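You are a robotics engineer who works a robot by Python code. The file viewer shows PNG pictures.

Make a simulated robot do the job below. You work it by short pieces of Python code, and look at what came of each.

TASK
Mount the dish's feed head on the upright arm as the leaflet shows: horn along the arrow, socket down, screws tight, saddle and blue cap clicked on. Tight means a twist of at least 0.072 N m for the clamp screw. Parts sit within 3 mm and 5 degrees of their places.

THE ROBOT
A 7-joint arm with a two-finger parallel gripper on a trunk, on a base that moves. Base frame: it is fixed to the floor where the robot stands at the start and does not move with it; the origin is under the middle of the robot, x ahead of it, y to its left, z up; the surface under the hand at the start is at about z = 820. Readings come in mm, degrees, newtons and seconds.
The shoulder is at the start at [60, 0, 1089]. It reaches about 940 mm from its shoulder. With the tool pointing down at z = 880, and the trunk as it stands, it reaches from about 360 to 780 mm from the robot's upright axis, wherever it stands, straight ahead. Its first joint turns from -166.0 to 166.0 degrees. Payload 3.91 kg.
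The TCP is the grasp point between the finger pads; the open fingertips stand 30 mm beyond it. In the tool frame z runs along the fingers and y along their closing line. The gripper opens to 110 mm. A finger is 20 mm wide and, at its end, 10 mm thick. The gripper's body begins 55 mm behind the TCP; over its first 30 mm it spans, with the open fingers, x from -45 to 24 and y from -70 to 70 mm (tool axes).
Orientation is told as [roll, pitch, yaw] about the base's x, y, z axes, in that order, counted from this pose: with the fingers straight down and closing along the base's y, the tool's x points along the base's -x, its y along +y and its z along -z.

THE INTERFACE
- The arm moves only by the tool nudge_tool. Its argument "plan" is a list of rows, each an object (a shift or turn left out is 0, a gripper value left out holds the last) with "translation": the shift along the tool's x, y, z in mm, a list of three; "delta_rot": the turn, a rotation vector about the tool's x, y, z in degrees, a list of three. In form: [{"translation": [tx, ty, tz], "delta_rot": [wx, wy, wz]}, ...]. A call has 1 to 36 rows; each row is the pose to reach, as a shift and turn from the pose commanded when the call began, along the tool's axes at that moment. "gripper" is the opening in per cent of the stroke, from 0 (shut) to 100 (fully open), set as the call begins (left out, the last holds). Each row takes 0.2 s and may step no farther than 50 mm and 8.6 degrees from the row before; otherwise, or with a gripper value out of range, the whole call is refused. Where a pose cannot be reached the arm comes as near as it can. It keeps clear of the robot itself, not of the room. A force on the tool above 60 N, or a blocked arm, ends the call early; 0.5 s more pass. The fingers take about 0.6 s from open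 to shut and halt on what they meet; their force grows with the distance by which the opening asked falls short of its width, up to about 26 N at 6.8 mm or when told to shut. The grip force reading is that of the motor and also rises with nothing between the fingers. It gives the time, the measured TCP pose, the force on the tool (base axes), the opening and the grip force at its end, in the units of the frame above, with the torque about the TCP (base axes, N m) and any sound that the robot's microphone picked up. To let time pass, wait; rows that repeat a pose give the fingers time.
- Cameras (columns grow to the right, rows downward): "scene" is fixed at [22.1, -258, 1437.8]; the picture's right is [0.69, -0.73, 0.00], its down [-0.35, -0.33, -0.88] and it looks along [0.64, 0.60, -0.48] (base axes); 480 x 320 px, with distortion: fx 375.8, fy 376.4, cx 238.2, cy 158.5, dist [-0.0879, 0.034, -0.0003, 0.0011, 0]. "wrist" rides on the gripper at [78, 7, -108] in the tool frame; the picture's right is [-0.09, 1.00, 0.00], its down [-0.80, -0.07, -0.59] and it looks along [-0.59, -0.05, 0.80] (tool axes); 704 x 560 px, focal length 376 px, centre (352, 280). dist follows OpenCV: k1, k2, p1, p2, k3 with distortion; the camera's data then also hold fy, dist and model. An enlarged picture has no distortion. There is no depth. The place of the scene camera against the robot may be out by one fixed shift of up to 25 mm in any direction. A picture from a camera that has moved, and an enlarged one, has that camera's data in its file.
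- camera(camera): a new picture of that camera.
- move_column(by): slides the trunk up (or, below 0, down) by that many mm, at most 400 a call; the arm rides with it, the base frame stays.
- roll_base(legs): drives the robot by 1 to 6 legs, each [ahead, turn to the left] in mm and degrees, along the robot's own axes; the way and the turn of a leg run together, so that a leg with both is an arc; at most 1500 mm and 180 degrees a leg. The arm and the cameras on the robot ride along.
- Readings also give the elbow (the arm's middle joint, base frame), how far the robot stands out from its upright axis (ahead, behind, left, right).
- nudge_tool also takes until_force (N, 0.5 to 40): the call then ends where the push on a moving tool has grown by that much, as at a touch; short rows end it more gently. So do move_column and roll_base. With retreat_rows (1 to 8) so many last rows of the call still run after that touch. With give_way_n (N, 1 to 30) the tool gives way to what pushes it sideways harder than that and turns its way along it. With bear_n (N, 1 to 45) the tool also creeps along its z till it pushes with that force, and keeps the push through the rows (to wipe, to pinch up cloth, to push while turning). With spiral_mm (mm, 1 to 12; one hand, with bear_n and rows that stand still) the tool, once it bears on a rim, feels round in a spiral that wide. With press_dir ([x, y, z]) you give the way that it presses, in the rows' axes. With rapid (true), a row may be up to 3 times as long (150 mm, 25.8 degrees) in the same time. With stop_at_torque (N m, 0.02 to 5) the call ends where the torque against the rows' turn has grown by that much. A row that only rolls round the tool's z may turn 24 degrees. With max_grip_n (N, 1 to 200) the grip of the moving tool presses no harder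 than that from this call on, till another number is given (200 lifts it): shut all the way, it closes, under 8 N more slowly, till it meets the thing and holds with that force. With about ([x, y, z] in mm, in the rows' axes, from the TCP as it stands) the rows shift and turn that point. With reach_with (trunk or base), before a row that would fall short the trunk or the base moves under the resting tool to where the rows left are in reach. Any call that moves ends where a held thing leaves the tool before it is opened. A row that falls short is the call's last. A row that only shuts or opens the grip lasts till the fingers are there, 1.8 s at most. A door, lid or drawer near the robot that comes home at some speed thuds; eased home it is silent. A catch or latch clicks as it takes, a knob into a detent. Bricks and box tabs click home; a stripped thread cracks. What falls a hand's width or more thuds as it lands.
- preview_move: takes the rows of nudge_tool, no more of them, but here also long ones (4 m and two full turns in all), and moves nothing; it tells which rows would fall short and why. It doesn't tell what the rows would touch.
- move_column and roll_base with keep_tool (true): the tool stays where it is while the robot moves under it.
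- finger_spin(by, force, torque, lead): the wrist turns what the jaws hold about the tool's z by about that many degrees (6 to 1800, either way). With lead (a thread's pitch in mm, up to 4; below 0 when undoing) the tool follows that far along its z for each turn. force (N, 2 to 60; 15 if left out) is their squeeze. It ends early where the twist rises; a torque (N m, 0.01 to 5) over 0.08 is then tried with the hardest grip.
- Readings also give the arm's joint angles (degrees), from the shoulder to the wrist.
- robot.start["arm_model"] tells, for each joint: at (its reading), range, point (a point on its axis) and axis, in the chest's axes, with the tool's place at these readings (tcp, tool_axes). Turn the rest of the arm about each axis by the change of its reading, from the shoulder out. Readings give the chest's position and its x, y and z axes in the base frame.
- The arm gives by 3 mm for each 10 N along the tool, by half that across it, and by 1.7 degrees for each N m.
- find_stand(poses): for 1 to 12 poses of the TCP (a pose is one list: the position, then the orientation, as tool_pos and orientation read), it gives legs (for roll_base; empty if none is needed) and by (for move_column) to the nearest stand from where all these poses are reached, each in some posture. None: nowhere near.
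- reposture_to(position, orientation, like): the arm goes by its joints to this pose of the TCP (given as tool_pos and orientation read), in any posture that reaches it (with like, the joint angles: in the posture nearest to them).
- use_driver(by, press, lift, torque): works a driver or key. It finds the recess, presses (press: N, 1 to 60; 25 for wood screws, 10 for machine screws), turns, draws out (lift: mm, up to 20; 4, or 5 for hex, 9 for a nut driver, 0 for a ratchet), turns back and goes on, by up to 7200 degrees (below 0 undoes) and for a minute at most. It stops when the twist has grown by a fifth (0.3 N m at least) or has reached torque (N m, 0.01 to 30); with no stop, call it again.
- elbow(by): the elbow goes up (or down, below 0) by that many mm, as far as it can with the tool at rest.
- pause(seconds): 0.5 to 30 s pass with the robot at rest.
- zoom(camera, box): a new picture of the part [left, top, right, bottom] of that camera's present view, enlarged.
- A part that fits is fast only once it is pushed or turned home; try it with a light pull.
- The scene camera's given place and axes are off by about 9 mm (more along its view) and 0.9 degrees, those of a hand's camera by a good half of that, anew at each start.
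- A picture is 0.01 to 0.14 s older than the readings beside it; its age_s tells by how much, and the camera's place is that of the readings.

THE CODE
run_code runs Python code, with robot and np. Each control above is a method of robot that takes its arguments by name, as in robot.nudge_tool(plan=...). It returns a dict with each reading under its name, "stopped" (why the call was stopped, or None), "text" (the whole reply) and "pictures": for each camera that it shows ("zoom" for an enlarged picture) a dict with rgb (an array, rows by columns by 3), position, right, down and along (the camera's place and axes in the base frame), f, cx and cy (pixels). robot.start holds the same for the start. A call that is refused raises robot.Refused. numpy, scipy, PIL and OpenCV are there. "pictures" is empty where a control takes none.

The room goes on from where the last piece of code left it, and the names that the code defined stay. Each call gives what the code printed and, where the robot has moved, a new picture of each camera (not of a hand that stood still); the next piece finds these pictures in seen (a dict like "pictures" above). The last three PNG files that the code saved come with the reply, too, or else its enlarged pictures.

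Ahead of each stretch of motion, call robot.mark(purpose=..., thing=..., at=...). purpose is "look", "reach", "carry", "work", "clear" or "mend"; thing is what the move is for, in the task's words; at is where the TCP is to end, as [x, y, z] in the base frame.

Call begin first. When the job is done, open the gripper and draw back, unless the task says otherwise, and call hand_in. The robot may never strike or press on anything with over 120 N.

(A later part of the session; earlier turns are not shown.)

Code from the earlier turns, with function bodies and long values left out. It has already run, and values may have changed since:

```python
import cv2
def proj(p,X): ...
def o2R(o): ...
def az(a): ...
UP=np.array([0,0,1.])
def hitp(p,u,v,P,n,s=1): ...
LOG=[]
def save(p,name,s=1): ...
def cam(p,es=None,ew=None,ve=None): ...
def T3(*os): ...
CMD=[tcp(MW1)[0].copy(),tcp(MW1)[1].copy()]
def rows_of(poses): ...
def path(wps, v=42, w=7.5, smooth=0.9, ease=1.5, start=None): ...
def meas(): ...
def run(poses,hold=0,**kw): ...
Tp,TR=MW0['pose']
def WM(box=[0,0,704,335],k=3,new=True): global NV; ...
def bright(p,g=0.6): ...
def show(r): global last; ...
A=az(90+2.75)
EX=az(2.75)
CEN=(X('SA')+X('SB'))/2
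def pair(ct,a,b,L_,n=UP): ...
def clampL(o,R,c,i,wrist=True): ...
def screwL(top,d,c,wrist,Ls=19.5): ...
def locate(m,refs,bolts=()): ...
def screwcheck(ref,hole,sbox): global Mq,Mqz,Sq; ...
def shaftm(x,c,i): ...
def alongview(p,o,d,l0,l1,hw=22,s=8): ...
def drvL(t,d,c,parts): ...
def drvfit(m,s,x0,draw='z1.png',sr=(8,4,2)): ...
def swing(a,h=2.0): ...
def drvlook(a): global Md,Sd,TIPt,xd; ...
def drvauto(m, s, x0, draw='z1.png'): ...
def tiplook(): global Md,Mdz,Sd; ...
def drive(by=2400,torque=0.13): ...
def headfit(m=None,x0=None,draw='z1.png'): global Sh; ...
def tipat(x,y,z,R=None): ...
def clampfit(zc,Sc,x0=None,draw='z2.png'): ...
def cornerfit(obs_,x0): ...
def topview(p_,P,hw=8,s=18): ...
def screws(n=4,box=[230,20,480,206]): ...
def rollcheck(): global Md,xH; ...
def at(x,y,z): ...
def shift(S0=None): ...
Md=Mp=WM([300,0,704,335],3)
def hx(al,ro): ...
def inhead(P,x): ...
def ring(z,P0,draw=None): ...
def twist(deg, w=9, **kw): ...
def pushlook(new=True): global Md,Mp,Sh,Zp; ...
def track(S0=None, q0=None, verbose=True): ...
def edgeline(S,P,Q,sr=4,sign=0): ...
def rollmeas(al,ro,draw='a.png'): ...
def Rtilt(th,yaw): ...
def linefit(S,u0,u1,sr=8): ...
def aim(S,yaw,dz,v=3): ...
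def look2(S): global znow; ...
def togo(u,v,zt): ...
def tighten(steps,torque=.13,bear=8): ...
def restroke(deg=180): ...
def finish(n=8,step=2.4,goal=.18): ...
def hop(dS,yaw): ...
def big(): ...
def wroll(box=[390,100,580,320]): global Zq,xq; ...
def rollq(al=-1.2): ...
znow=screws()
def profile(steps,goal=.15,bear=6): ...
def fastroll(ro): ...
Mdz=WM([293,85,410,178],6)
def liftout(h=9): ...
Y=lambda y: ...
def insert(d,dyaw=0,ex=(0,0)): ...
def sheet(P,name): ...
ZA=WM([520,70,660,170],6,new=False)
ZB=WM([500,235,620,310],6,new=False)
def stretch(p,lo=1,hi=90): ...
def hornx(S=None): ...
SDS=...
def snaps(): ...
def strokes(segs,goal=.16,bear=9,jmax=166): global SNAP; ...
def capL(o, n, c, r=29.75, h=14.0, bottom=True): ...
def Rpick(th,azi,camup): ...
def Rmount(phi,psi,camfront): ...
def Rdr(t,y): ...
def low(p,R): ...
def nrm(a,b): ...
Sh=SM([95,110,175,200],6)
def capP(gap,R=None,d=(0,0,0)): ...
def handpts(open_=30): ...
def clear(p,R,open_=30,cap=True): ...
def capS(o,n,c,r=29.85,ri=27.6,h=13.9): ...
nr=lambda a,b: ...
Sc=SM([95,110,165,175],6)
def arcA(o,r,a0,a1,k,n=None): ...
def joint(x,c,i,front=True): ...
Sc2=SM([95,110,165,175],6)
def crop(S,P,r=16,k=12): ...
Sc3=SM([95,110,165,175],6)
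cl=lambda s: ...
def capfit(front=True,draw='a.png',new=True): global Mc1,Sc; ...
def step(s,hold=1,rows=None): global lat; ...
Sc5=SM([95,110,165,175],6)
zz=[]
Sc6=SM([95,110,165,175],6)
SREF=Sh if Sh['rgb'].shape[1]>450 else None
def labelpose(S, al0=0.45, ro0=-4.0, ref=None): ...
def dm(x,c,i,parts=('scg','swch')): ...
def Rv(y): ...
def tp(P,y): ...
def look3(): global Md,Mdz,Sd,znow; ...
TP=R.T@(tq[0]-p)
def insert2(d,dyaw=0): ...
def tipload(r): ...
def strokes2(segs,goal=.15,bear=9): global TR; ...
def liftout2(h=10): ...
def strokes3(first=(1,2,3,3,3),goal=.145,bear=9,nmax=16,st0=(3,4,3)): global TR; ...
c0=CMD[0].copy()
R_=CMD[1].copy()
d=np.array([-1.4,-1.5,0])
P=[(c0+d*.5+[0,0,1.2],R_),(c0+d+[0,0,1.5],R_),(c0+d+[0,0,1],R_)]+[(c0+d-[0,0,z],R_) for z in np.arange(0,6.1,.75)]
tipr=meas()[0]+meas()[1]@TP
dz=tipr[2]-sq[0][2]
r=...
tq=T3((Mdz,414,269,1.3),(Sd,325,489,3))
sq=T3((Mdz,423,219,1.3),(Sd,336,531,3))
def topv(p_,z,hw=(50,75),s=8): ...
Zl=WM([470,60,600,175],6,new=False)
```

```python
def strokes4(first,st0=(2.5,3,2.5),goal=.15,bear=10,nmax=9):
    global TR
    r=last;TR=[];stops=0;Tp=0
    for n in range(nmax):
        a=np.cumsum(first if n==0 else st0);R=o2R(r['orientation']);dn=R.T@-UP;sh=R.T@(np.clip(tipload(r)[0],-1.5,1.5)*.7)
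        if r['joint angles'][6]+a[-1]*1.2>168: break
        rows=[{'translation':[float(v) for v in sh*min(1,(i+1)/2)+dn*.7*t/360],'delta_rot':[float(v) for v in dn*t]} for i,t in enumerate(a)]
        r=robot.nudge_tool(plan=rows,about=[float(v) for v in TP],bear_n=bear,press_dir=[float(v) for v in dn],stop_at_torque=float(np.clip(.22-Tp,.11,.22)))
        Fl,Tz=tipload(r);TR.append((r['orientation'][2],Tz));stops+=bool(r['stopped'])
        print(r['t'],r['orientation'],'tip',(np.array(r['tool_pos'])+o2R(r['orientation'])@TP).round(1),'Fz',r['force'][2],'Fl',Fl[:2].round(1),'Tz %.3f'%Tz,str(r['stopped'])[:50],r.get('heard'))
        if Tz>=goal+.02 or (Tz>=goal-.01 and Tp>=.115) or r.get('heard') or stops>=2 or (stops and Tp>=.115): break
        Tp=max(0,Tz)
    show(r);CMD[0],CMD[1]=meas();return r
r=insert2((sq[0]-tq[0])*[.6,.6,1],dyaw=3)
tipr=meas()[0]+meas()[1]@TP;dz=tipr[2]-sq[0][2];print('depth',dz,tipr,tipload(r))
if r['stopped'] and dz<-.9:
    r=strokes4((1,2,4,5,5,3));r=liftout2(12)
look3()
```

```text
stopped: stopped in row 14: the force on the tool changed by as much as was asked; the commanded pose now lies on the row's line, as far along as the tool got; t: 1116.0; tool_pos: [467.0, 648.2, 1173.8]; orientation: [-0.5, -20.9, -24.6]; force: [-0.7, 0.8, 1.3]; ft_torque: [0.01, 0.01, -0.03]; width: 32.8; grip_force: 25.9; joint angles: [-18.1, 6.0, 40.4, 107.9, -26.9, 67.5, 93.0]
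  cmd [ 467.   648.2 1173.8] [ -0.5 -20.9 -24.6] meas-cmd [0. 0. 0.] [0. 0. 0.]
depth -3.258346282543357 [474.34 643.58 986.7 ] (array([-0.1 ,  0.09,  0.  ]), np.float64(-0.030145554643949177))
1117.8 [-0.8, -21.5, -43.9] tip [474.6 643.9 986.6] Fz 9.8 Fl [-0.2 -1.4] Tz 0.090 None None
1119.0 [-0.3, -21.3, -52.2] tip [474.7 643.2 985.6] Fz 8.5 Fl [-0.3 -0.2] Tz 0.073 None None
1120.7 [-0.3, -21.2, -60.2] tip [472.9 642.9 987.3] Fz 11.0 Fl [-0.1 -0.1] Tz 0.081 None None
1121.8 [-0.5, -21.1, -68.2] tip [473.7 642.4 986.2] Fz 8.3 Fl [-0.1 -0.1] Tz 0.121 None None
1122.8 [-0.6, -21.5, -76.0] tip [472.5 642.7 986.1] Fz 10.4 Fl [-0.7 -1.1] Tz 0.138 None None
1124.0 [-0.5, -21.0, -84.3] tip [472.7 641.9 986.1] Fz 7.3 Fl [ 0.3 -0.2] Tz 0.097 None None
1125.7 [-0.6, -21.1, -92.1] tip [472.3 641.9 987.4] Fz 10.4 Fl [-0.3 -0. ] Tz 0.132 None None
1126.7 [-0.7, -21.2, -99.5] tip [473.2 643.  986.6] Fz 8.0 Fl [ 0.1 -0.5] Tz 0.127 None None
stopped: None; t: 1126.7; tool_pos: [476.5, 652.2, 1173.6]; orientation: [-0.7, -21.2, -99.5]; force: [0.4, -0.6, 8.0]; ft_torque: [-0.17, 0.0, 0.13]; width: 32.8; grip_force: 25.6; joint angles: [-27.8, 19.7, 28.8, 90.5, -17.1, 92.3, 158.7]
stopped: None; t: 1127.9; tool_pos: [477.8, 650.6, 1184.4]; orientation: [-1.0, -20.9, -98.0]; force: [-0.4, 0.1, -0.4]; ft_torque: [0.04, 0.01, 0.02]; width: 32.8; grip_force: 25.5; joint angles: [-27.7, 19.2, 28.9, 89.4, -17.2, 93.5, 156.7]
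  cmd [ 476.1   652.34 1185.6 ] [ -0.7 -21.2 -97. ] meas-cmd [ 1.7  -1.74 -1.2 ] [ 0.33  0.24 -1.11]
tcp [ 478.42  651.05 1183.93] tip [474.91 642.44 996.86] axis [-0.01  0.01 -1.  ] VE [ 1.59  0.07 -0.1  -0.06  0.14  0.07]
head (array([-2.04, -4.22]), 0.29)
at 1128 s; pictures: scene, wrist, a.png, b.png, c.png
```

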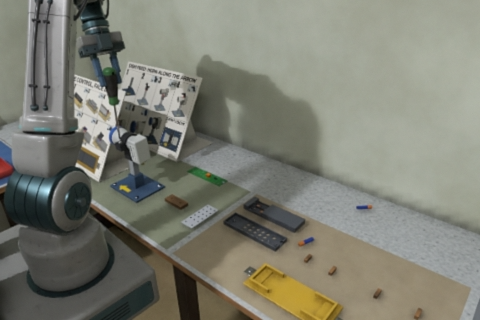

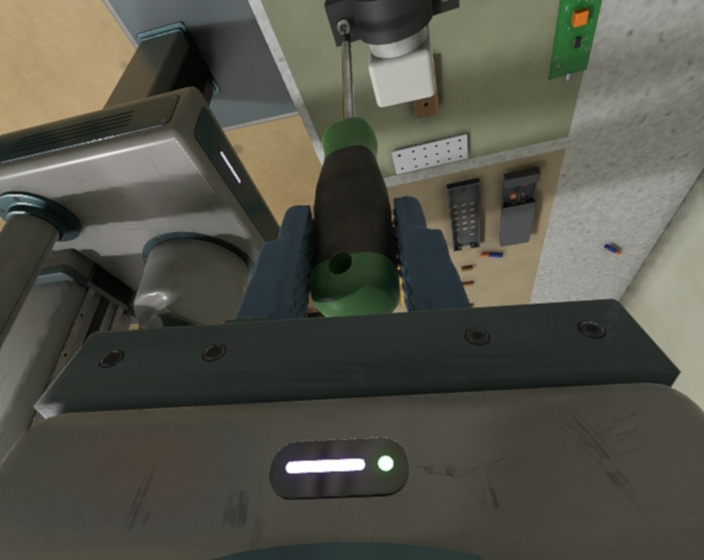

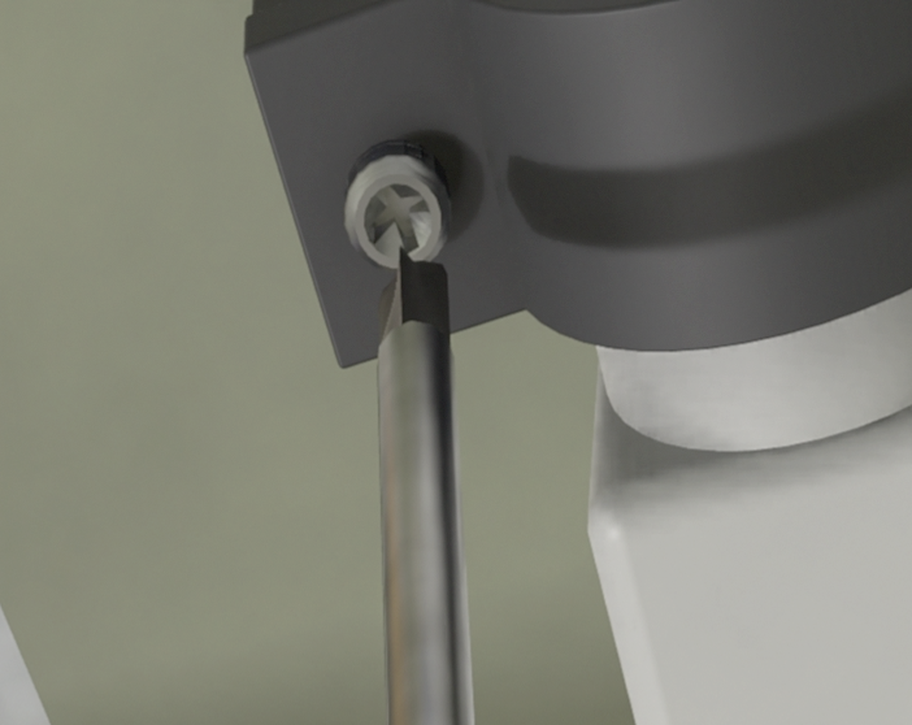

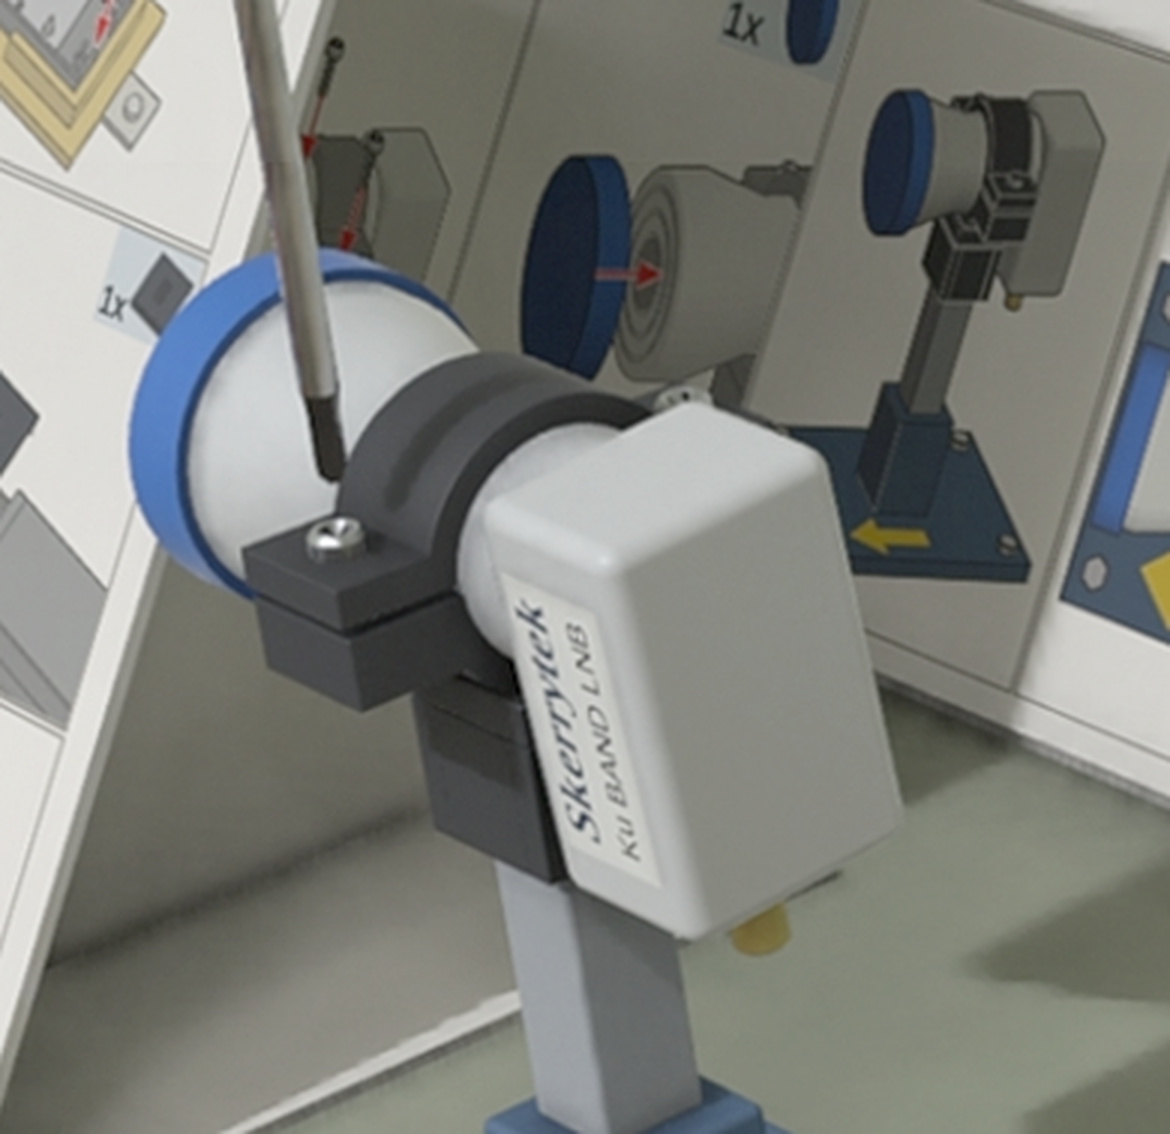

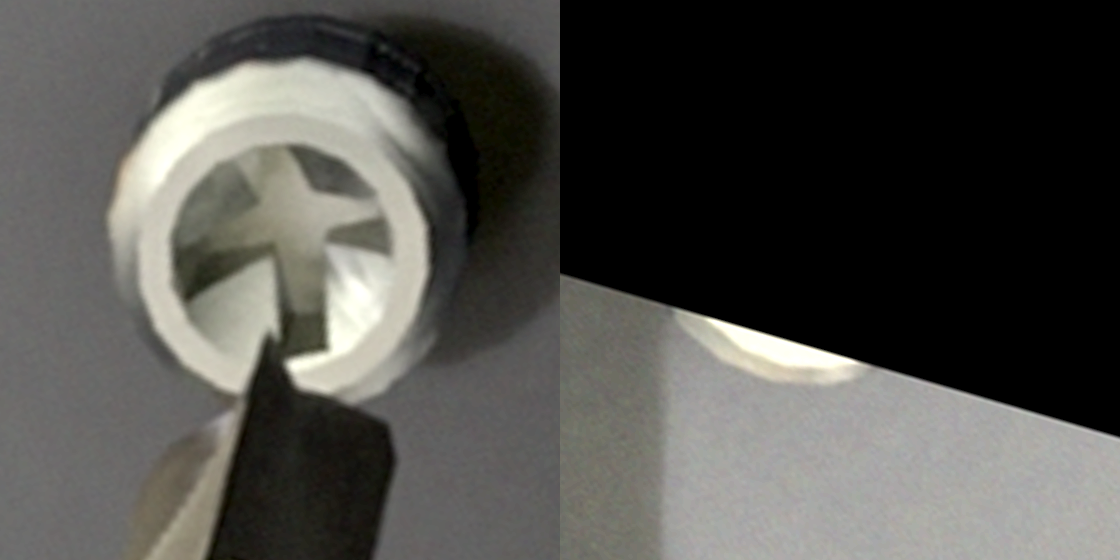

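```python
def hiA(S):
    c=cam(S);g=S['rgb'].astype(np.float32).mean(2);P0=hitp(cam(Sd),330,542,sq[0]-3.5*az(62),az(62),3)
    a,b=np.meshgrid(np.arange(-3,3.01,.05),np.arange(-1.8,1.81,.03));U=proj(c,P0+a.reshape(-1,1)*az(-28)+b.reshape(-1,1)*UP).astype(np.float32).reshape(*a.shape,2)
    v=cv2.remap(g,U[...,0],U[...,1],cv2.INTER_CUBIC);w=np.clip(v-.62*v.max(),0,None);return round(float((w*a).sum()/w.sum()),3),round(float((w*b).sum()/w.sum()),3)
lst=[(t,S) for t,S in SDS]+[('ref1011',SREF),('1024',Sc2),('1031',Sc3),('1036',Sc),('1046',Sc5),('1048',Sc6),('1113',Sh),('1128',Sd)]
for t,S in lst: print(t,hiA(S))
ims=[crop(S,sq[0]-[0,0,1.5],15,6) for t,S in lst]
while len(ims)%6: ims.append(ims[0]*0)
save(np.concatenate([np.concatenate(ims[i:i+6],1) for i in range(0,len(ims),6)]),'a.png',1.3)
```

```text
966.8 (-0.246, 0.427)
980.0 (-0.484, 0.551)
992.6 (-0.515, 0.213)
ref1011 (-0.411, 0.333)
1024 (-0.203, 0.375)
1031 (-0.141, 0.422)
1036 (-0.139, 0.441)
1046 (-0.105, 0.451)
1048 (-0.119, 0.475)
1113 (-0.219, 0.361)
1128 (-0.399, 0.125)
at 1128 s; pictures: a.png
```

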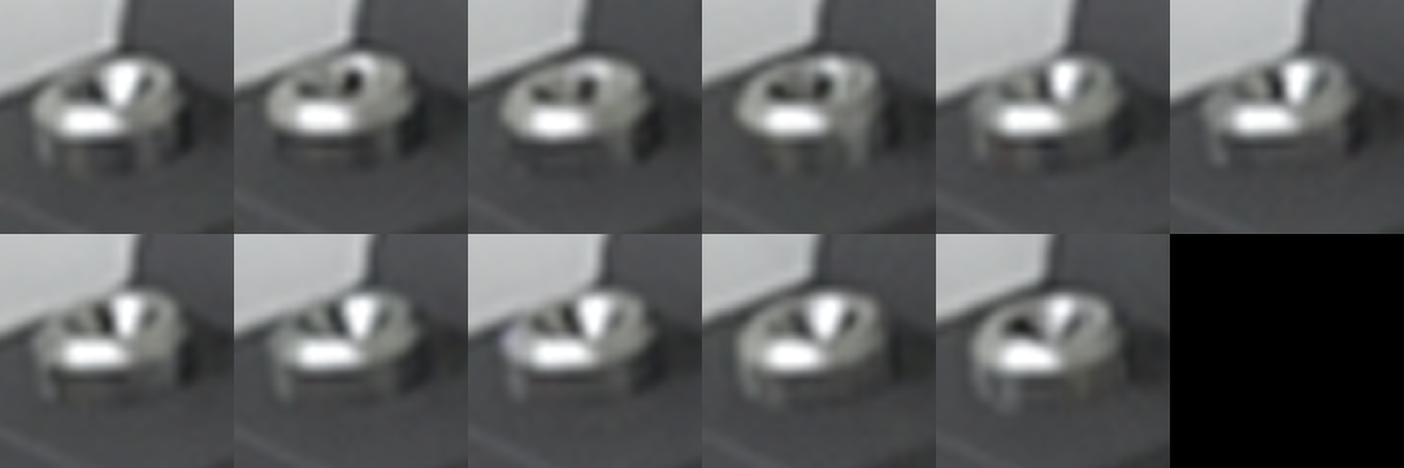

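```python
ZA2=znow;SA2pic=Sd
t0=CMD[0]+CMD[1]@TP;HB=np.array([539.3,648.6,998.5])
ys=np.linspace(-97,111,27);hs=[]
tipsP=[p for p,_ in path([(t0+[2,0,22],None),((t0+HB)/2+[0,0,25],None),(HB+[-2,0,20],None),(HB,None)],v=4.6,smooth=1.5,ease=1,start=(t0,np.eye(3)))]
n=len(tipsP)+3;u=np.arange(1,n+1)/n;sp=np.minimum(1,np.minimum(np.arange(n)+.5,n-np.arange(n)-.5)/2);yy=-97+208*np.cumsum(sp)/sp.sum()
T_=np.array([t0]+tipsP);P=[tp([np.interp(k,np.linspace(0,1,len(T_)),T_[:,j]) for j in range(3)],y) for k,y in zip(u,yy)]
print(n,np.diff(yy).max(),[(p+R@TP).round(0).tolist() for p,R in P][::2]);t=robot.preview_move(plan=rows_of(P))['text'];print(t)
if t.startswith('every'):
    robot.mark(purpose='mend',thing='clamp screw',at=tp([540,648,987],111)[0].round(1).tolist())
    r=run(P,hold=2);look3()
```

```text
27 8.320000000000022 [[473.0, 643.0, 1001.0], [474.0, 643.0, 1008.0], [476.0, 643.0, 1015.0], [480.0, 644.0, 1020.0], [487.0, 644.0, 1022.0], [495.0, 645.0, 1022.0], [503.0, 646.0, 1023.0], [511.0, 646.0, 1022.0], [519.0, 647.0, 1021.0], [527.0, 648.0, 1020.0], [534.0, 648.0, 1017.0], [537.0, 649.0, 1012.0], [539.0, 649.0, 1004.0], [539.0, 649.0, 998.0]]
would fall short: row 23, 24, 25, 26, 27 (row 23: joint 6, 7 at its end (1 is at the shoulder); short by 2.0 mm and 100.0 degrees; another posture of the arm reaches the last pose; with reach_with the robot looks for a place from which the rows are in reach)
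at 1128 s; pictures: scene, wrist
```

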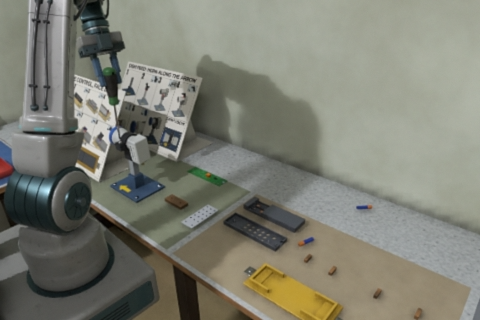

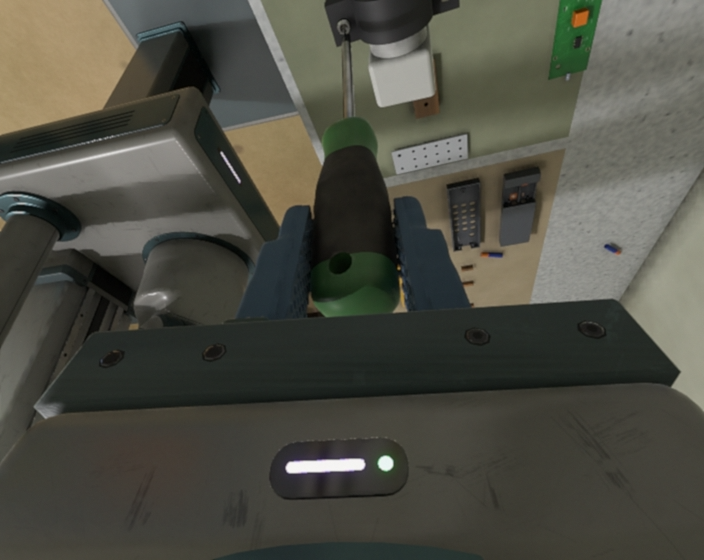

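```python
n=17;u=np.arange(1,n+1)/n;sp=np.minimum(1,np.minimum(np.arange(n)+.5,n-np.arange(n)-.5)/2);yy=-97+120*np.cumsum(sp)/sp.sum()
P=[tp([np.interp(k,np.linspace(0,1,len(T_)),T_[:,j]) for j in range(3)],y) for k,y in zip(u,yy)]
t=robot.preview_move(plan=rows_of(P))['text'];print(np.diff(yy).max(),t)
if t.startswith('every'):
    robot.mark(purpose='mend',thing='clamp screw',at=tp([540,648,987],23)[0].round(1).tolist())
    r=run(P,hold=2);look3()
```

```text
8.0 every row is in reach
stopped: None; t: 1131.9; tool_pos: [530.0, 642.0, 1185.7]; orientation: [0.0, -21.5, 22.0]; force: [-1.0, 0.1, 0.0]; mean force: [0.31, 0.05, -1.31]; ft_torque: [0.01, 0.02, -0.01]; width: 32.8; grip_force: 25.9; joint angles: [-9.2, 3.3, 35.2, 108.6, -12.9, 49.3, 28.5]
  cmd [ 530.08  644.49 1185.53] [ -0.08 -21.36  23.01] meas-cmd [-0.08 -2.49  0.17] [ 0.12 -0.1  -0.99]
tcp [ 530.8   642.17 1184.94] tip [540.64 646.44 997.95] axis [ 0.  0. -1.] VE [ 0.7   0.46  0.97  0.03 -0.01  0.  ]
head (array([-2.03, -4.24]), 0.29)
at 1132 s; pictures: scene, wrist, a.png, b.png, c.png
```

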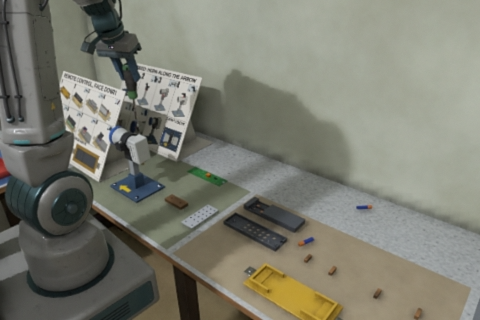

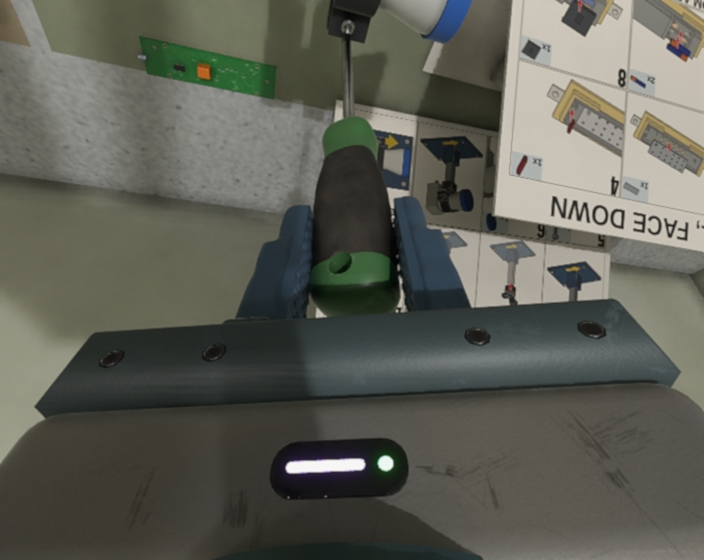

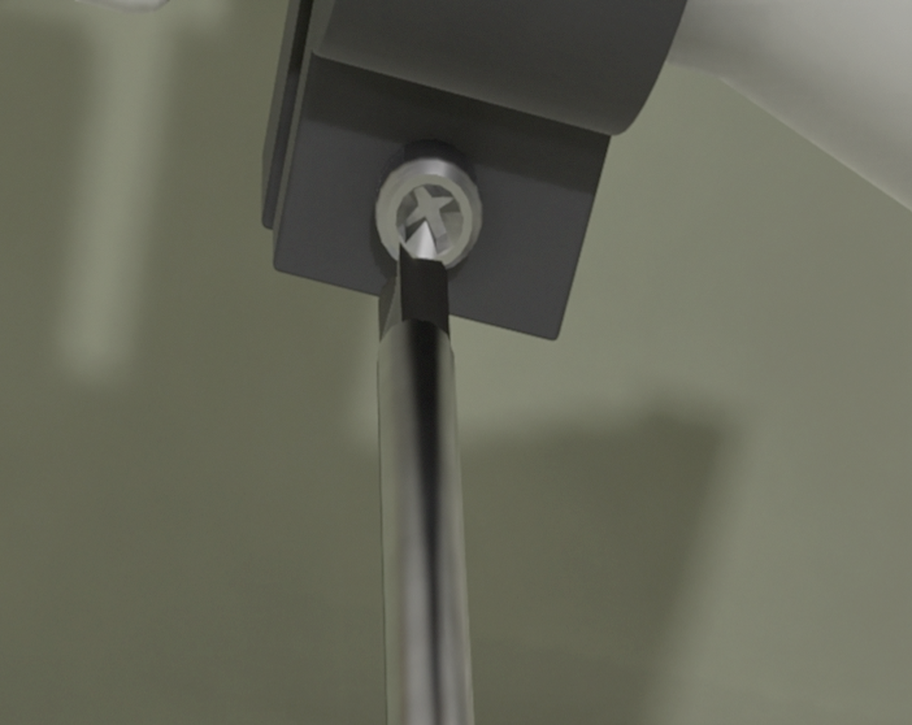

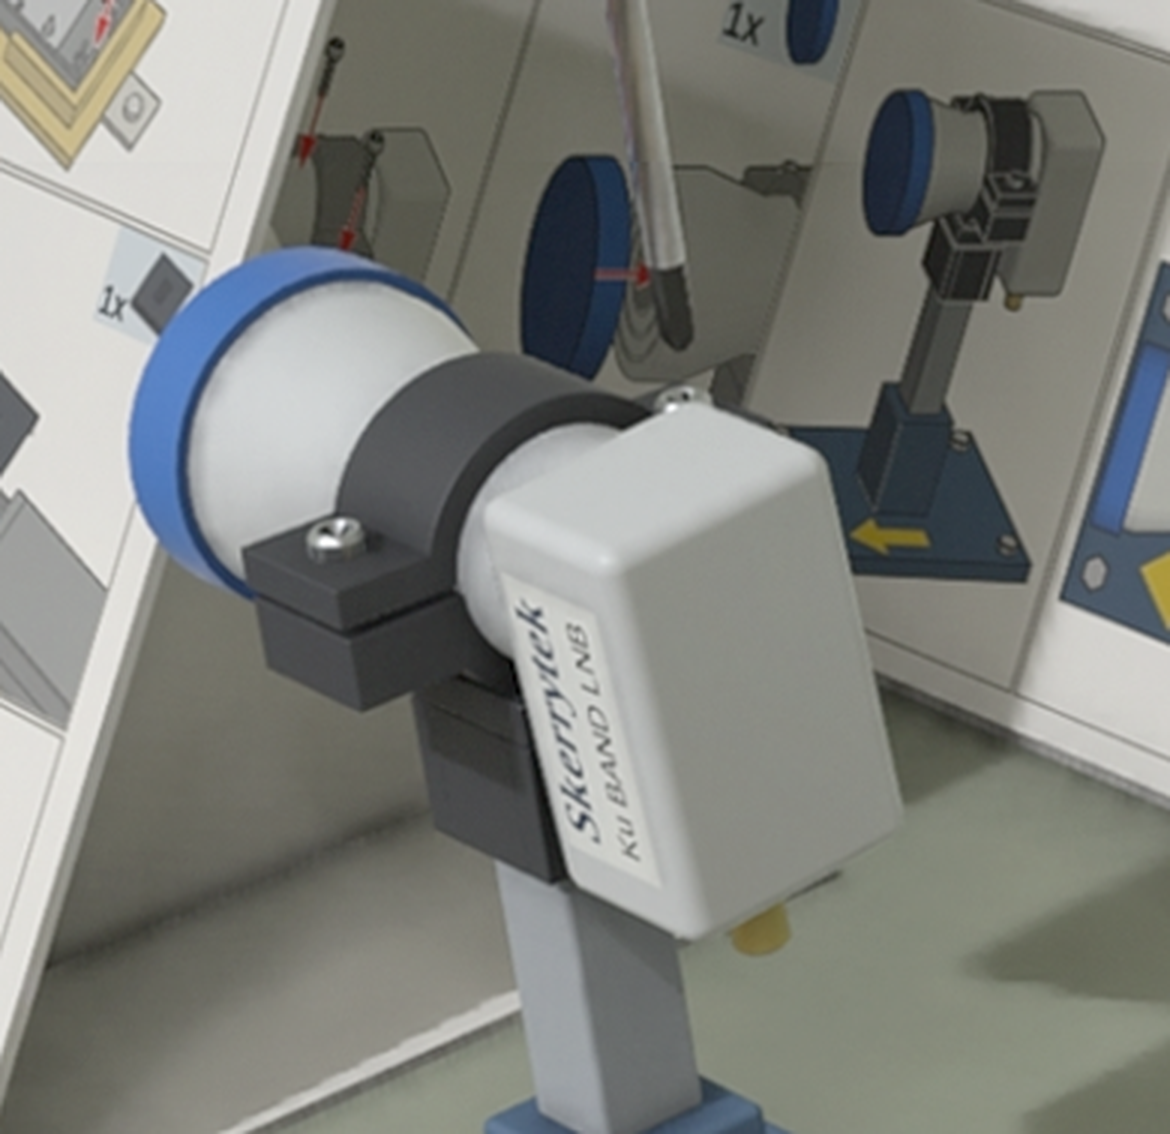

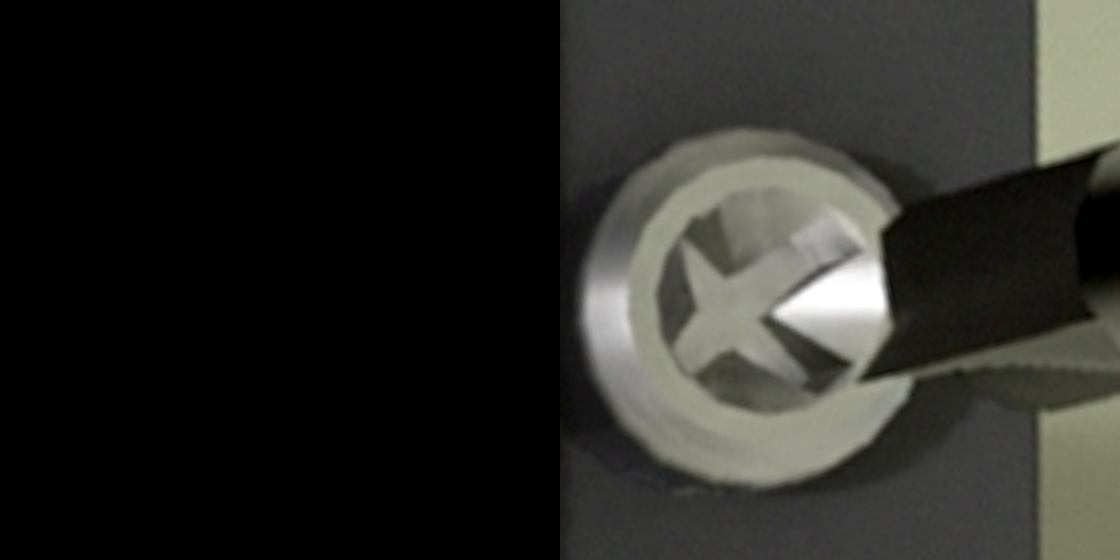

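```python
tq=T3((Mdz,414,269,1.3),(Sd,682,350,3));sq=T3((Mdz,430,220,1.3),(Sd,683,397,3));print(tq,sq,sq[0]-tq[0])
r=insert2((sq[0]-tq[0])*[.7,.7,1],dyaw=3)
tipr=meas()[0]+meas()[1]@TP;dz=tipr[2]-sq[0][2];print('depth',dz,tipr,tipload(r))
if r['stopped'] and dz<-1.0:
    r=strokes4((1,2,3,3,3,2),st0=(3,4,3),goal=.135,nmax=10);r=liftout2(12)
look3()
```

```text
(array([540.18, 646.18, 998.01]), [0.14, 0.14]) (array([539.94, 647.72, 989.24]), [0.15, 0.15]) [-0.24  1.54 -8.78]
stopped: stopped in row 15: the force on the tool changed by as much as was asked; the commanded pose now lies on the row's line, as far along as the tool got; t: 1135.4; tool_pos: [528.8, 643.2, 1173.0]; orientation: [0.0, -22.1, 25.0]; force: [0.7, 0.6, 1.2]; ft_torque: [0.05, -0.11, 0.0]; width: 32.8; grip_force: 25.2; joint angles: [-8.9, 3.3, 35.2, 110.7, -12.1, 46.2, 25.2]
  cmd [ 528.8  643.2 1173. ] [  0.  -22.1  25. ] meas-cmd [0. 0. 0.] [0. 0. 0.]
depth -3.116917118572701 [539.97 648.86 986.12] (array([0.52, 0.23, 0.  ]), np.float64(0.00034286817726426584))
1138.1 [-0.4, -22.0, 12.7] tip [540.7 648.  986. ] Fz -0.1 Fl [ 0.3 -0.2] Tz 0.163 stopped in row 6: the torque grew by the amount as None
stopped: stopped in row 6: the torque grew by the amount asked; the commanded pose is now the measured one; t: 1138.1; tool_pos: [528.6, 646.1, 1172.9]; orientation: [-0.4, -22.0, 12.7]; force: [-0.2, 0.4, -0.1]; ft_torque: [-0.04, -0.05, 0.16]; width: 32.8; grip_force: 25.9; joint angles: [-12.7, 4.9, 34.7, 109.0, -19.8, 50.3, 44.3]
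stopped: None; t: 1139.1; tool_pos: [528.8, 646.5, 1185.5]; orientation: [-0.3, -21.9, 15.0]; force: [0.1, -0.3, -1.3]; ft_torque: [0.01, 0.01, -0.04]; width: 32.8; grip_force: 25.9; joint angles: [-12.1, 4.4, 34.8, 107.5, -17.9, 51.5, 40.2]
  cmd [ 528.69  645.58 1184.9 ] [ -0.4 -22.   15.2] meas-cmd [0.11 0.92 0.6 ] [ 0.06  0.12 -0.16]
tcp [ 529.78  647.4  1184.64] tip [541.37 649.43 997.71] axis [ 0.01 -0.   -1.  ] VE [ 0.44 -0.44 -1.32 -0.1  -0.02 -0.01]
head (array([-2.15, -4.26]), 0.32)
at 1139 s; pictures: scene, wrist, a.png, b.png, c.png
```

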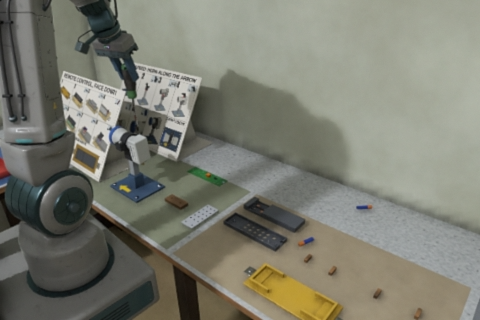

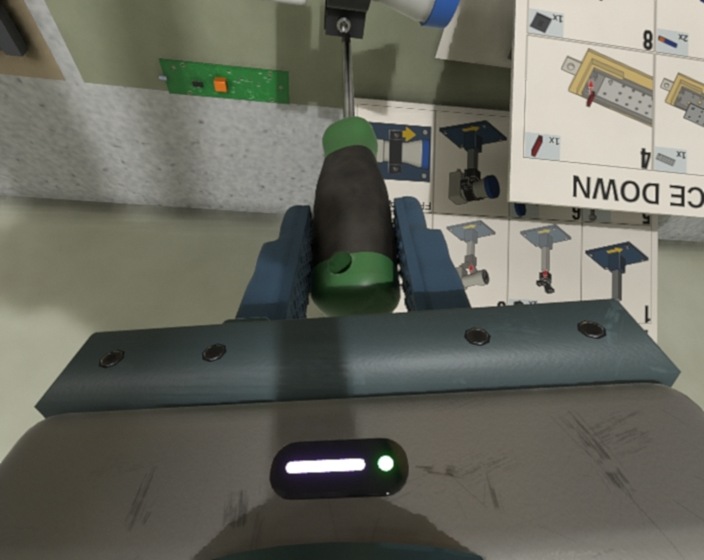

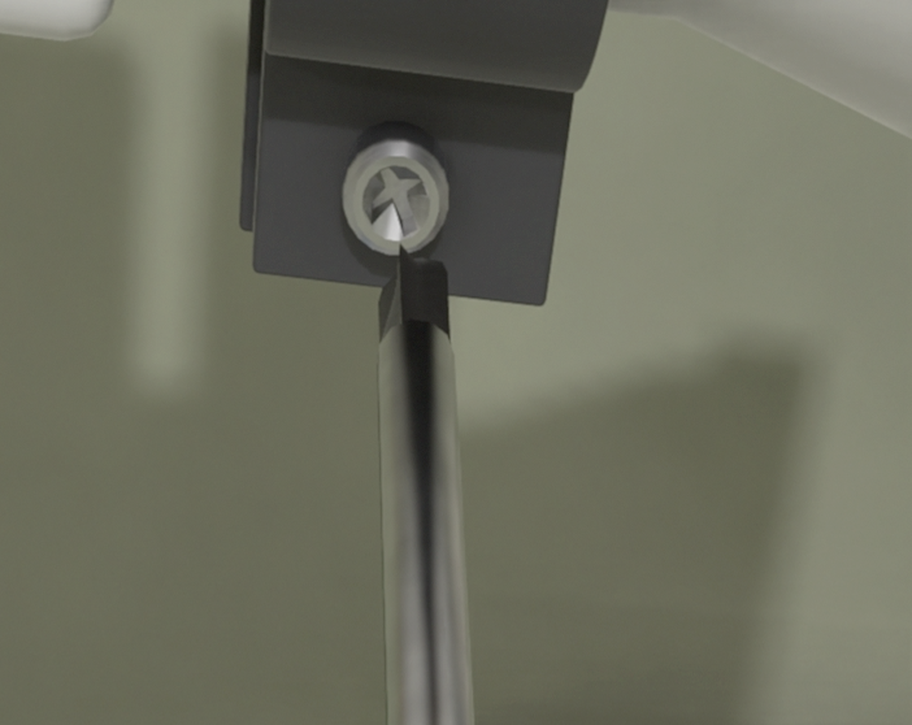

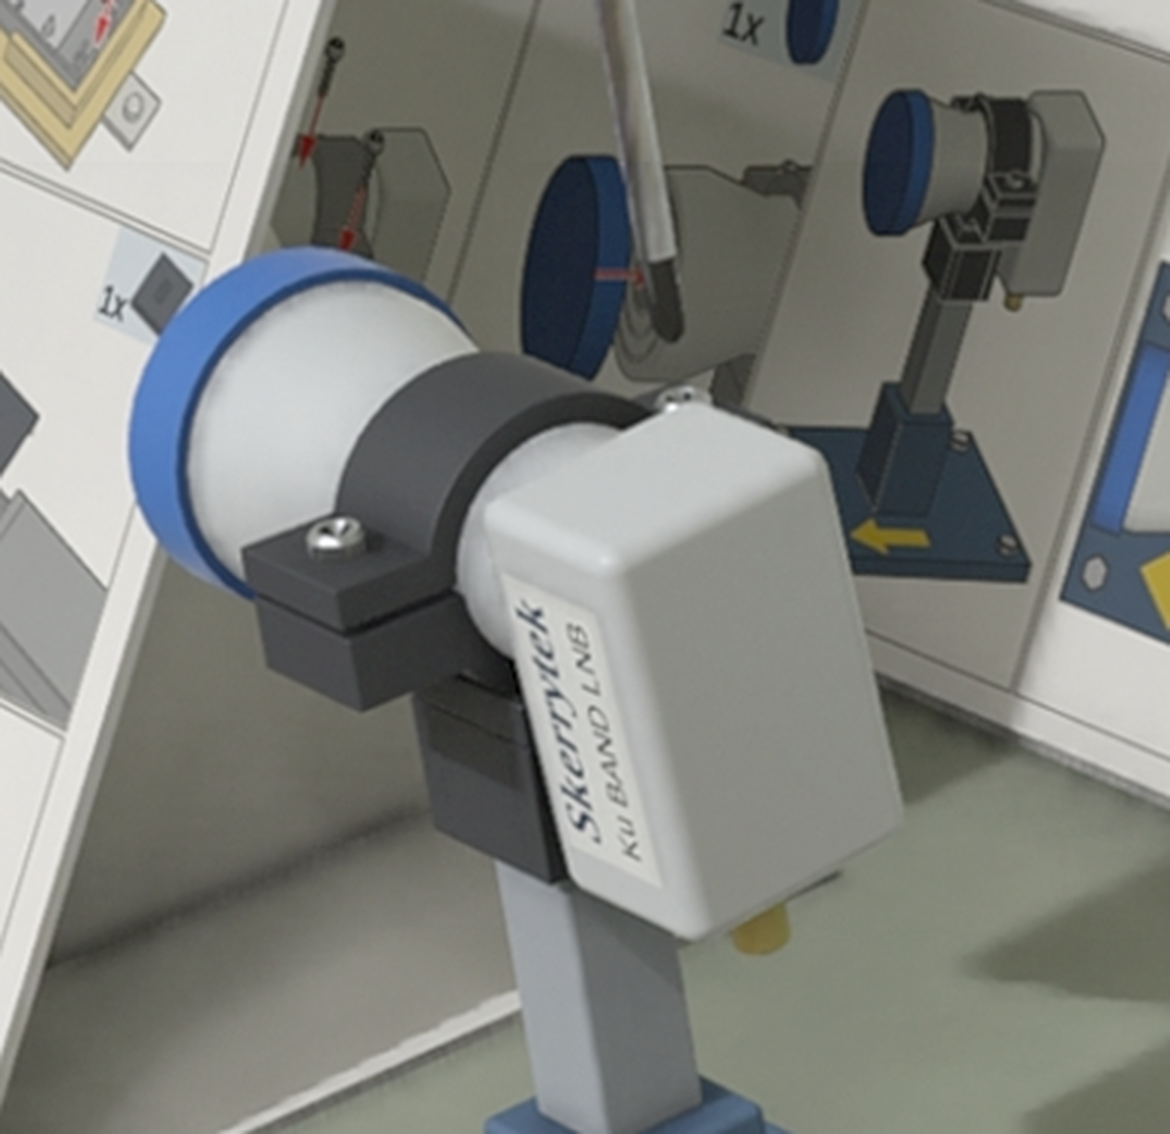

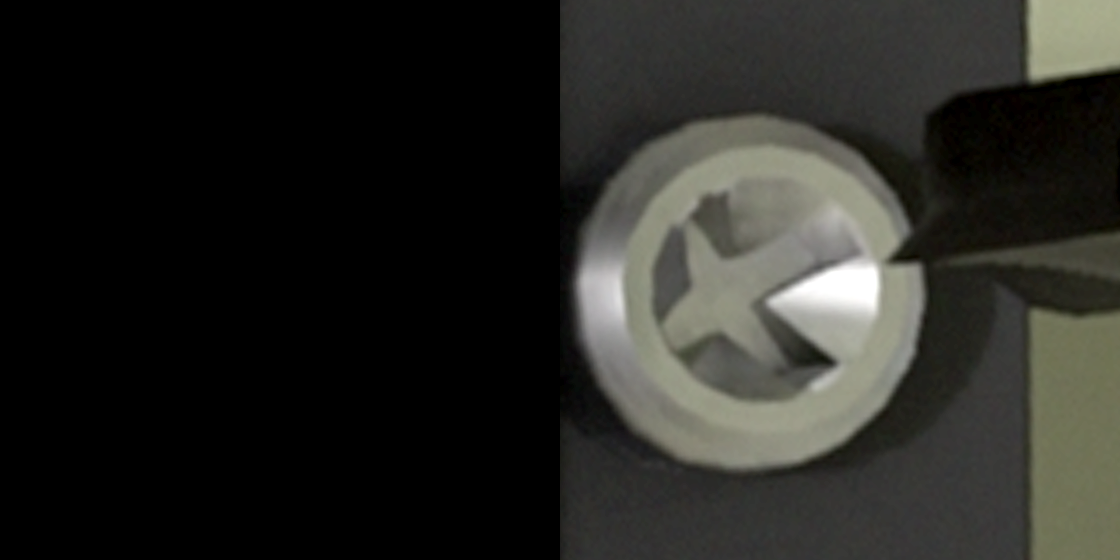

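```python
for i in range(84,150):
    l=LOG[i];print(i,l['t'],l['tool_pos'],l['orientation'],l['force'],l['ft_torque'][2],l.get('turned',''),str(l['stopped'])[:32])
```

```text
84 567.4 [473.9, 645.1, 1167.2] [-0.6, 0.4, -85.6] [0.6, 0.6, -0.9] -0.06 473.0 None
85 570.9 [508.8, 557.1, 1013.0] [0.2, -0.3, 2.3] [-0.6, -0.1, -1.1] 0.01  None
86 573.5 [506.1, 561.9, 1011.2] [-0.1, -0.3, 2.3] [0.0, -5.4, -1.1] 0.07  None
87 577.7 [506.1, 563.4, 1012.4] [-0.1, -0.3, 2.3] [1.3, -3.2, -2.7] -0.02  None
88 584.2 [471.3, 643.5, 1171.0] [-0.1, 0.1, 92.4] [-0.3, -0.4, -1.1] -0.01  None
89 585.2 [472.9, 642.4, 1169.6] [-0.1, 0.1, 92.3] [-1.3, -0.4, -0.1] -0.01  None
90 620.7 [472.5, 644.5, 1159.0] [0.1, 0.7, -16.1] [-0.9, -0.5, -1.2] 0.01 112.0 the twist has grown
91 634.8 [539.1, 646.5, 1174.1] [-0.1, -0.4, 74.6] [-1.2, 0.0, -1.8] 0.0  None
92 635.9 [537.8, 646.1, 1169.0] [-0.1, -0.4, 74.5] [-0.3, -0.4, -0.7] -0.02  None
93 669.5 [537.5, 647.5, 1158.8] [-0.1, 0.2, 20.6] [0.0, 0.1, -1.4] 0.02 231.0 the twist has grown
94 673.8 [511.4, 557.4, 1013.7] [0.2, 0.3, 2.8] [-0.5, -0.9, -0.8] -0.01  None
95 676.7 [509.9, 558.1, 1013.7] [-0.8, 0.3, 2.6] [-0.4, -4.7, -1.0] -0.01  stopped in row 11: the force on 
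96 679.9 [539.8, 649.2, 1169.6] [0.1, 0.3, -67.8] [-0.1, -0.4, 0.0] 0.01  None
97 681.3 [538.1, 648.1, 1161.0] [0.2, 0.3, -67.8] [0.4, 0.5, -0.2] 0.0  None
98 683.2 [537.0, 647.3, 1158.9] [0.6, 0.2, -67.8] [-0.2, 0.1, 1.2] 0.04  stopped in row 7: the force on t
99 687.2 [536.4, 645.5, 1160.1] [-0.4, -0.6, 67.0] [0.3, 0.0, 8.8] -0.04  None
100 694.9 [509.5, 554.5, 1010.8] [-0.2, 0.6, 2.7] [0.6, 0.3, -1.7] 0.02  None
101 697.8 [508.7, 557.8, 1012.1] [-0.4, 0.5, 2.5] [0.2, -7.3, 0.4] 0.04  None
102 700.0 [508.4, 560.4, 1012.5] [-0.7, 0.5, 2.7] [-0.5, -11.4, 1.1] 0.02  None
103 702.2 [507.6, 562.8, 1011.4] [-0.8, 0.3, 2.4] [3.2, -14.4, 1.2] -0.07  None
104 706.5 [446.6, 572.9, 957.0] [1.1, -49.6, 91.6] [0.1, 0.9, -0.8] 0.02  None
105 709.9 [458.4, 579.3, 957.2] [1.0, -50.0, 92.0] [-5.0, 0.3, -1.0] 0.08  None
106 711.9 [461.0, 577.0, 957.4] [1.4, -49.5, 91.8] [-5.9, 0.6, -5.4] 0.13  None
107 717.8 [461.9, 576.8, 957.5] [0.7, -49.9, 92.2] [-3.4, -1.1, -0.5] 0.03  None
108 721.3 [537.6, 646.2, 1166.8] [0.6, 0.3, 66.0] [0.2, 0.7, -1.7] 0.01  None
109 723.7 [543.8, 648.4, 1165.2] [0.8, -0.2, 115.7] [0.1, 0.8, -0.6] -0.03  None
110 725.9 [540.7, 644.7, 1160.8] [0.5, -0.2, 111.7] [0.5, -0.1, 0.6] -0.01  stopped in row 8: the force on t
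111 733.6 [539.1, 648.8, 1158.4] [-0.5, 0.1, -67.2] [0.0, -1.0, -0.3] 0.02  stopped in row 28: the torque gr
112 736.3 [471.4, 645.7, 1166.9] [0.0, 0.4, -23.1] [0.5, -0.3, -0.7] 0.01  None
113 738.6 [471.4, 643.6, 1162.0] [0.2, 0.2, -23.1] [-0.3, 0.8, 1.1] -0.02  stopped in row 9: the force on t
114 746.2 [472.0, 643.5, 1161.6] [0.0, 0.3, -90.8] [1.4, 0.1, 5.1] -0.03  None
115 757.3 [472.6, 643.0, 1166.1] [-0.2, 0.3, 73.1] [-0.3, -0.6, -1.0] -0.01  None
116 760.1 [472.6, 644.2, 1159.9] [-0.1, 0.2, 82.1] [0.1, -0.5, 0.5] -0.02  stopped in row 11: the force on 
117 766.3 [471.7, 643.0, 1160.4] [-0.4, -0.2, 36.2] [-0.4, -0.3, 8.0] 0.06  None
118 788.6 [471.9, 645.6, 1161.2] [0.2, -0.1, -50.9] [1.0, -0.8, 7.8] 0.04  None
119 804.1 [472.4, 646.7, 1159.3] [0.3, -0.1, -115.0] [1.1, 0.1, 6.7] 0.14  None
120 810.0 [472.9, 642.8, 1165.9] [0.0, 0.1, 67.2] [0.1, -0.6, -0.7] -0.01  None
121 812.6 [471.9, 643.0, 1159.9] [-0.1, 0.1, 68.1] [-0.2, 0.3, 0.6] 0.03  stopped in row 10: the force on 
122 817.6 [471.4, 642.9, 1159.9] [-0.1, 0.1, 54.3] [0.3, -0.8, 8.4] 0.15  None
123 820.4 [537.2, 647.5, 1166.7] [0.3, 0.2, 47.9] [0.9, 0.7, -0.4] 0.0  None
124 823.0 [540.1, 646.3, 1159.6] [0.5, 0.2, 49.7] [0.6, 1.0, 1.2] 0.02  stopped in row 11: the force on 
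125 825.7 [538.2, 645.0, 1159.0] [0.3, 0.0, 36.4] [-0.7, 0.4, -0.2] 0.09  stopped in row 6: the torque gre
126 834.3 [537.9, 645.4, 1159.0] [0.2, 0.0, 33.9] [-0.4, -0.1, 5.6] 0.21  None
127 836.5 [540.6, 642.3, 1187.6] [0.5, 0.0, 55.2] [-0.4, 0.7, -1.0] -0.03  None
128 839.6 [564.7, 584.3, 958.9] [0.0, -50.2, 91.7] [0.1, -0.8, -1.4] -0.01  None
129 842.8 [559.2, 582.4, 957.7] [-0.4, -49.9, 92.5] [7.2, -2.0, -0.6] -0.04  None
130 844.8 [558.6, 582.0, 956.9] [-0.6, -49.9, 92.3] [10.8, -1.4, 0.1] -0.17  None
131 848.0 [555.6, 580.5, 956.0] [-0.2, -50.0, 92.3] [6.3, -1.9, -2.7] -0.1  None
132 851.6 [510.8, 642.8, 1193.6] [0.4, 0.0, 67.4] [0.0, 0.5, -1.3] -0.03  None
133 861.6 [511.6, 644.4, 1194.5] [0.4, 0.0, 67.4] [0.1, 1.0, -0.6] 0.0  None
134 863.2 [474.5, 643.9, 1166.2] [0.3, 0.0, 70.0] [0.5, 0.0, -1.2] 0.02  None
135 865.6 [470.5, 643.6, 1161.8] [-0.1, -0.1, 70.0] [0.3, -1.2, -1.9] 0.0  stopped in row 9: the force on t
136 871.8 [470.7, 643.3, 1160.3] [-0.1, -0.3, 47.6] [0.2, 0.0, 9.3] 0.02  None
137 884.3 [469.1, 645.8, 1159.8] [0.7, 0.4, -95.8] [1.9, 0.2, 4.5] 0.14  None
138 887.8 [474.3, 643.1, 1160.0] [0.2, 0.1, 68.7] [0.4, -2.5, 5.6] -0.01  None
139 891.3 [447.6, 578.1, 959.1] [-0.2, -50.0, 92.9] [-0.4, 0.5, -0.5] 0.0  None
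140 893.5 [454.3, 579.0, 958.6] [-0.5, -50.3, 93.3] [-8.2, -2.2, 1.7] 0.03  None
141 894.0 [455.5, 579.0, 958.4] [-0.4, -50.2, 93.4] [-11.8, -3.7, 1.8] 0.0  None
142 894.9 [450.1, 578.4, 957.6] [0.0, -50.1, 92.8] [-0.7, -0.2, -0.2] 0.01  None
143 897.6 [458.4, 574.1, 958.5] [0.3, -50.1, 92.6] [-4.9, -1.5, -2.0] 0.08  None
144 898.1 [459.6, 575.6, 957.3] [0.5, -49.9, 92.7] [-7.6, -1.3, -1.2] 0.12  None
145 898.6 [460.0, 575.5, 957.3] [0.5, -49.9, 92.8] [-6.6, 0.0, -2.1] 0.17  None
146 899.1 [460.0, 574.6, 957.8] [0.6, -50.0, 92.6] [-7.4, -1.6, -1.4] 0.08  None
147 899.9 [462.0, 574.4, 956.6] [0.5, -50.0, 92.7] [-7.1, -2.5, -1.2] 0.05  None
148 900.6 [462.5, 574.5, 956.4] [0.5, -50.0, 92.7] [-6.3, -0.4, -3.0] 0.06  None
149 901.7 [451.0, 573.2, 956.3] [-0.1, -50.1, 93.0] [0.5, 0.8, -0.6] 0.01  None
at 1139 s; pictures: none, as the robot has not moved
```

```python
def frontv(p_,al,x0,x1,z0=964,z1=994,s=24,g=.45):
    c=cam(p_);a,b=np.meshgrid(np.arange(x0,x1,1/s),np.arange(z1,z0,-1/s))
    U=proj(c,CEN*[1,1,0]+al*A+a.reshape(-1,1)*EX+b.reshape(-1,1)*UP).astype(np.float32).reshape(*a.shape,2);im=cv2.remap(p_['rgb'],U[...,0],U[...,1],cv2.INTER_CUBIC).astype(float)
    im=(255*np.clip(im/110,0,1)**.6).astype(np.uint8)
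    for z in range(z0+1,z1): cv2.line(im,(0,(z1-z)*s),(14 if z%5 else 30,(z1-z)*s),(255,0,0),1);z%5 or cv2.putText(im,str(z),(32,(z1-z)*s+4),0,.45,(255,0,0),1)
    return im
save(np.concatenate([frontv(zz[0],13,-46,-18),frontv(zz[1],13,18,46)],1),'a.png')
print(ZA['view'],ZB['view'],cam(ZA)['position'])
save(np.concatenate([frontv(ZA,-13,-46,-18),frontv(ZB,-13,18,46)],1),'b.png')
Zl2=WM([440,115,510,210],6,new=False);save(np.rot90(bright(Zl2,.6),2).copy(),'c.png',2)
```

```text
118 118 [ 435.8   557.65 1127.59]
at 1139 s; pictures: a.png, b.png, c.png
```

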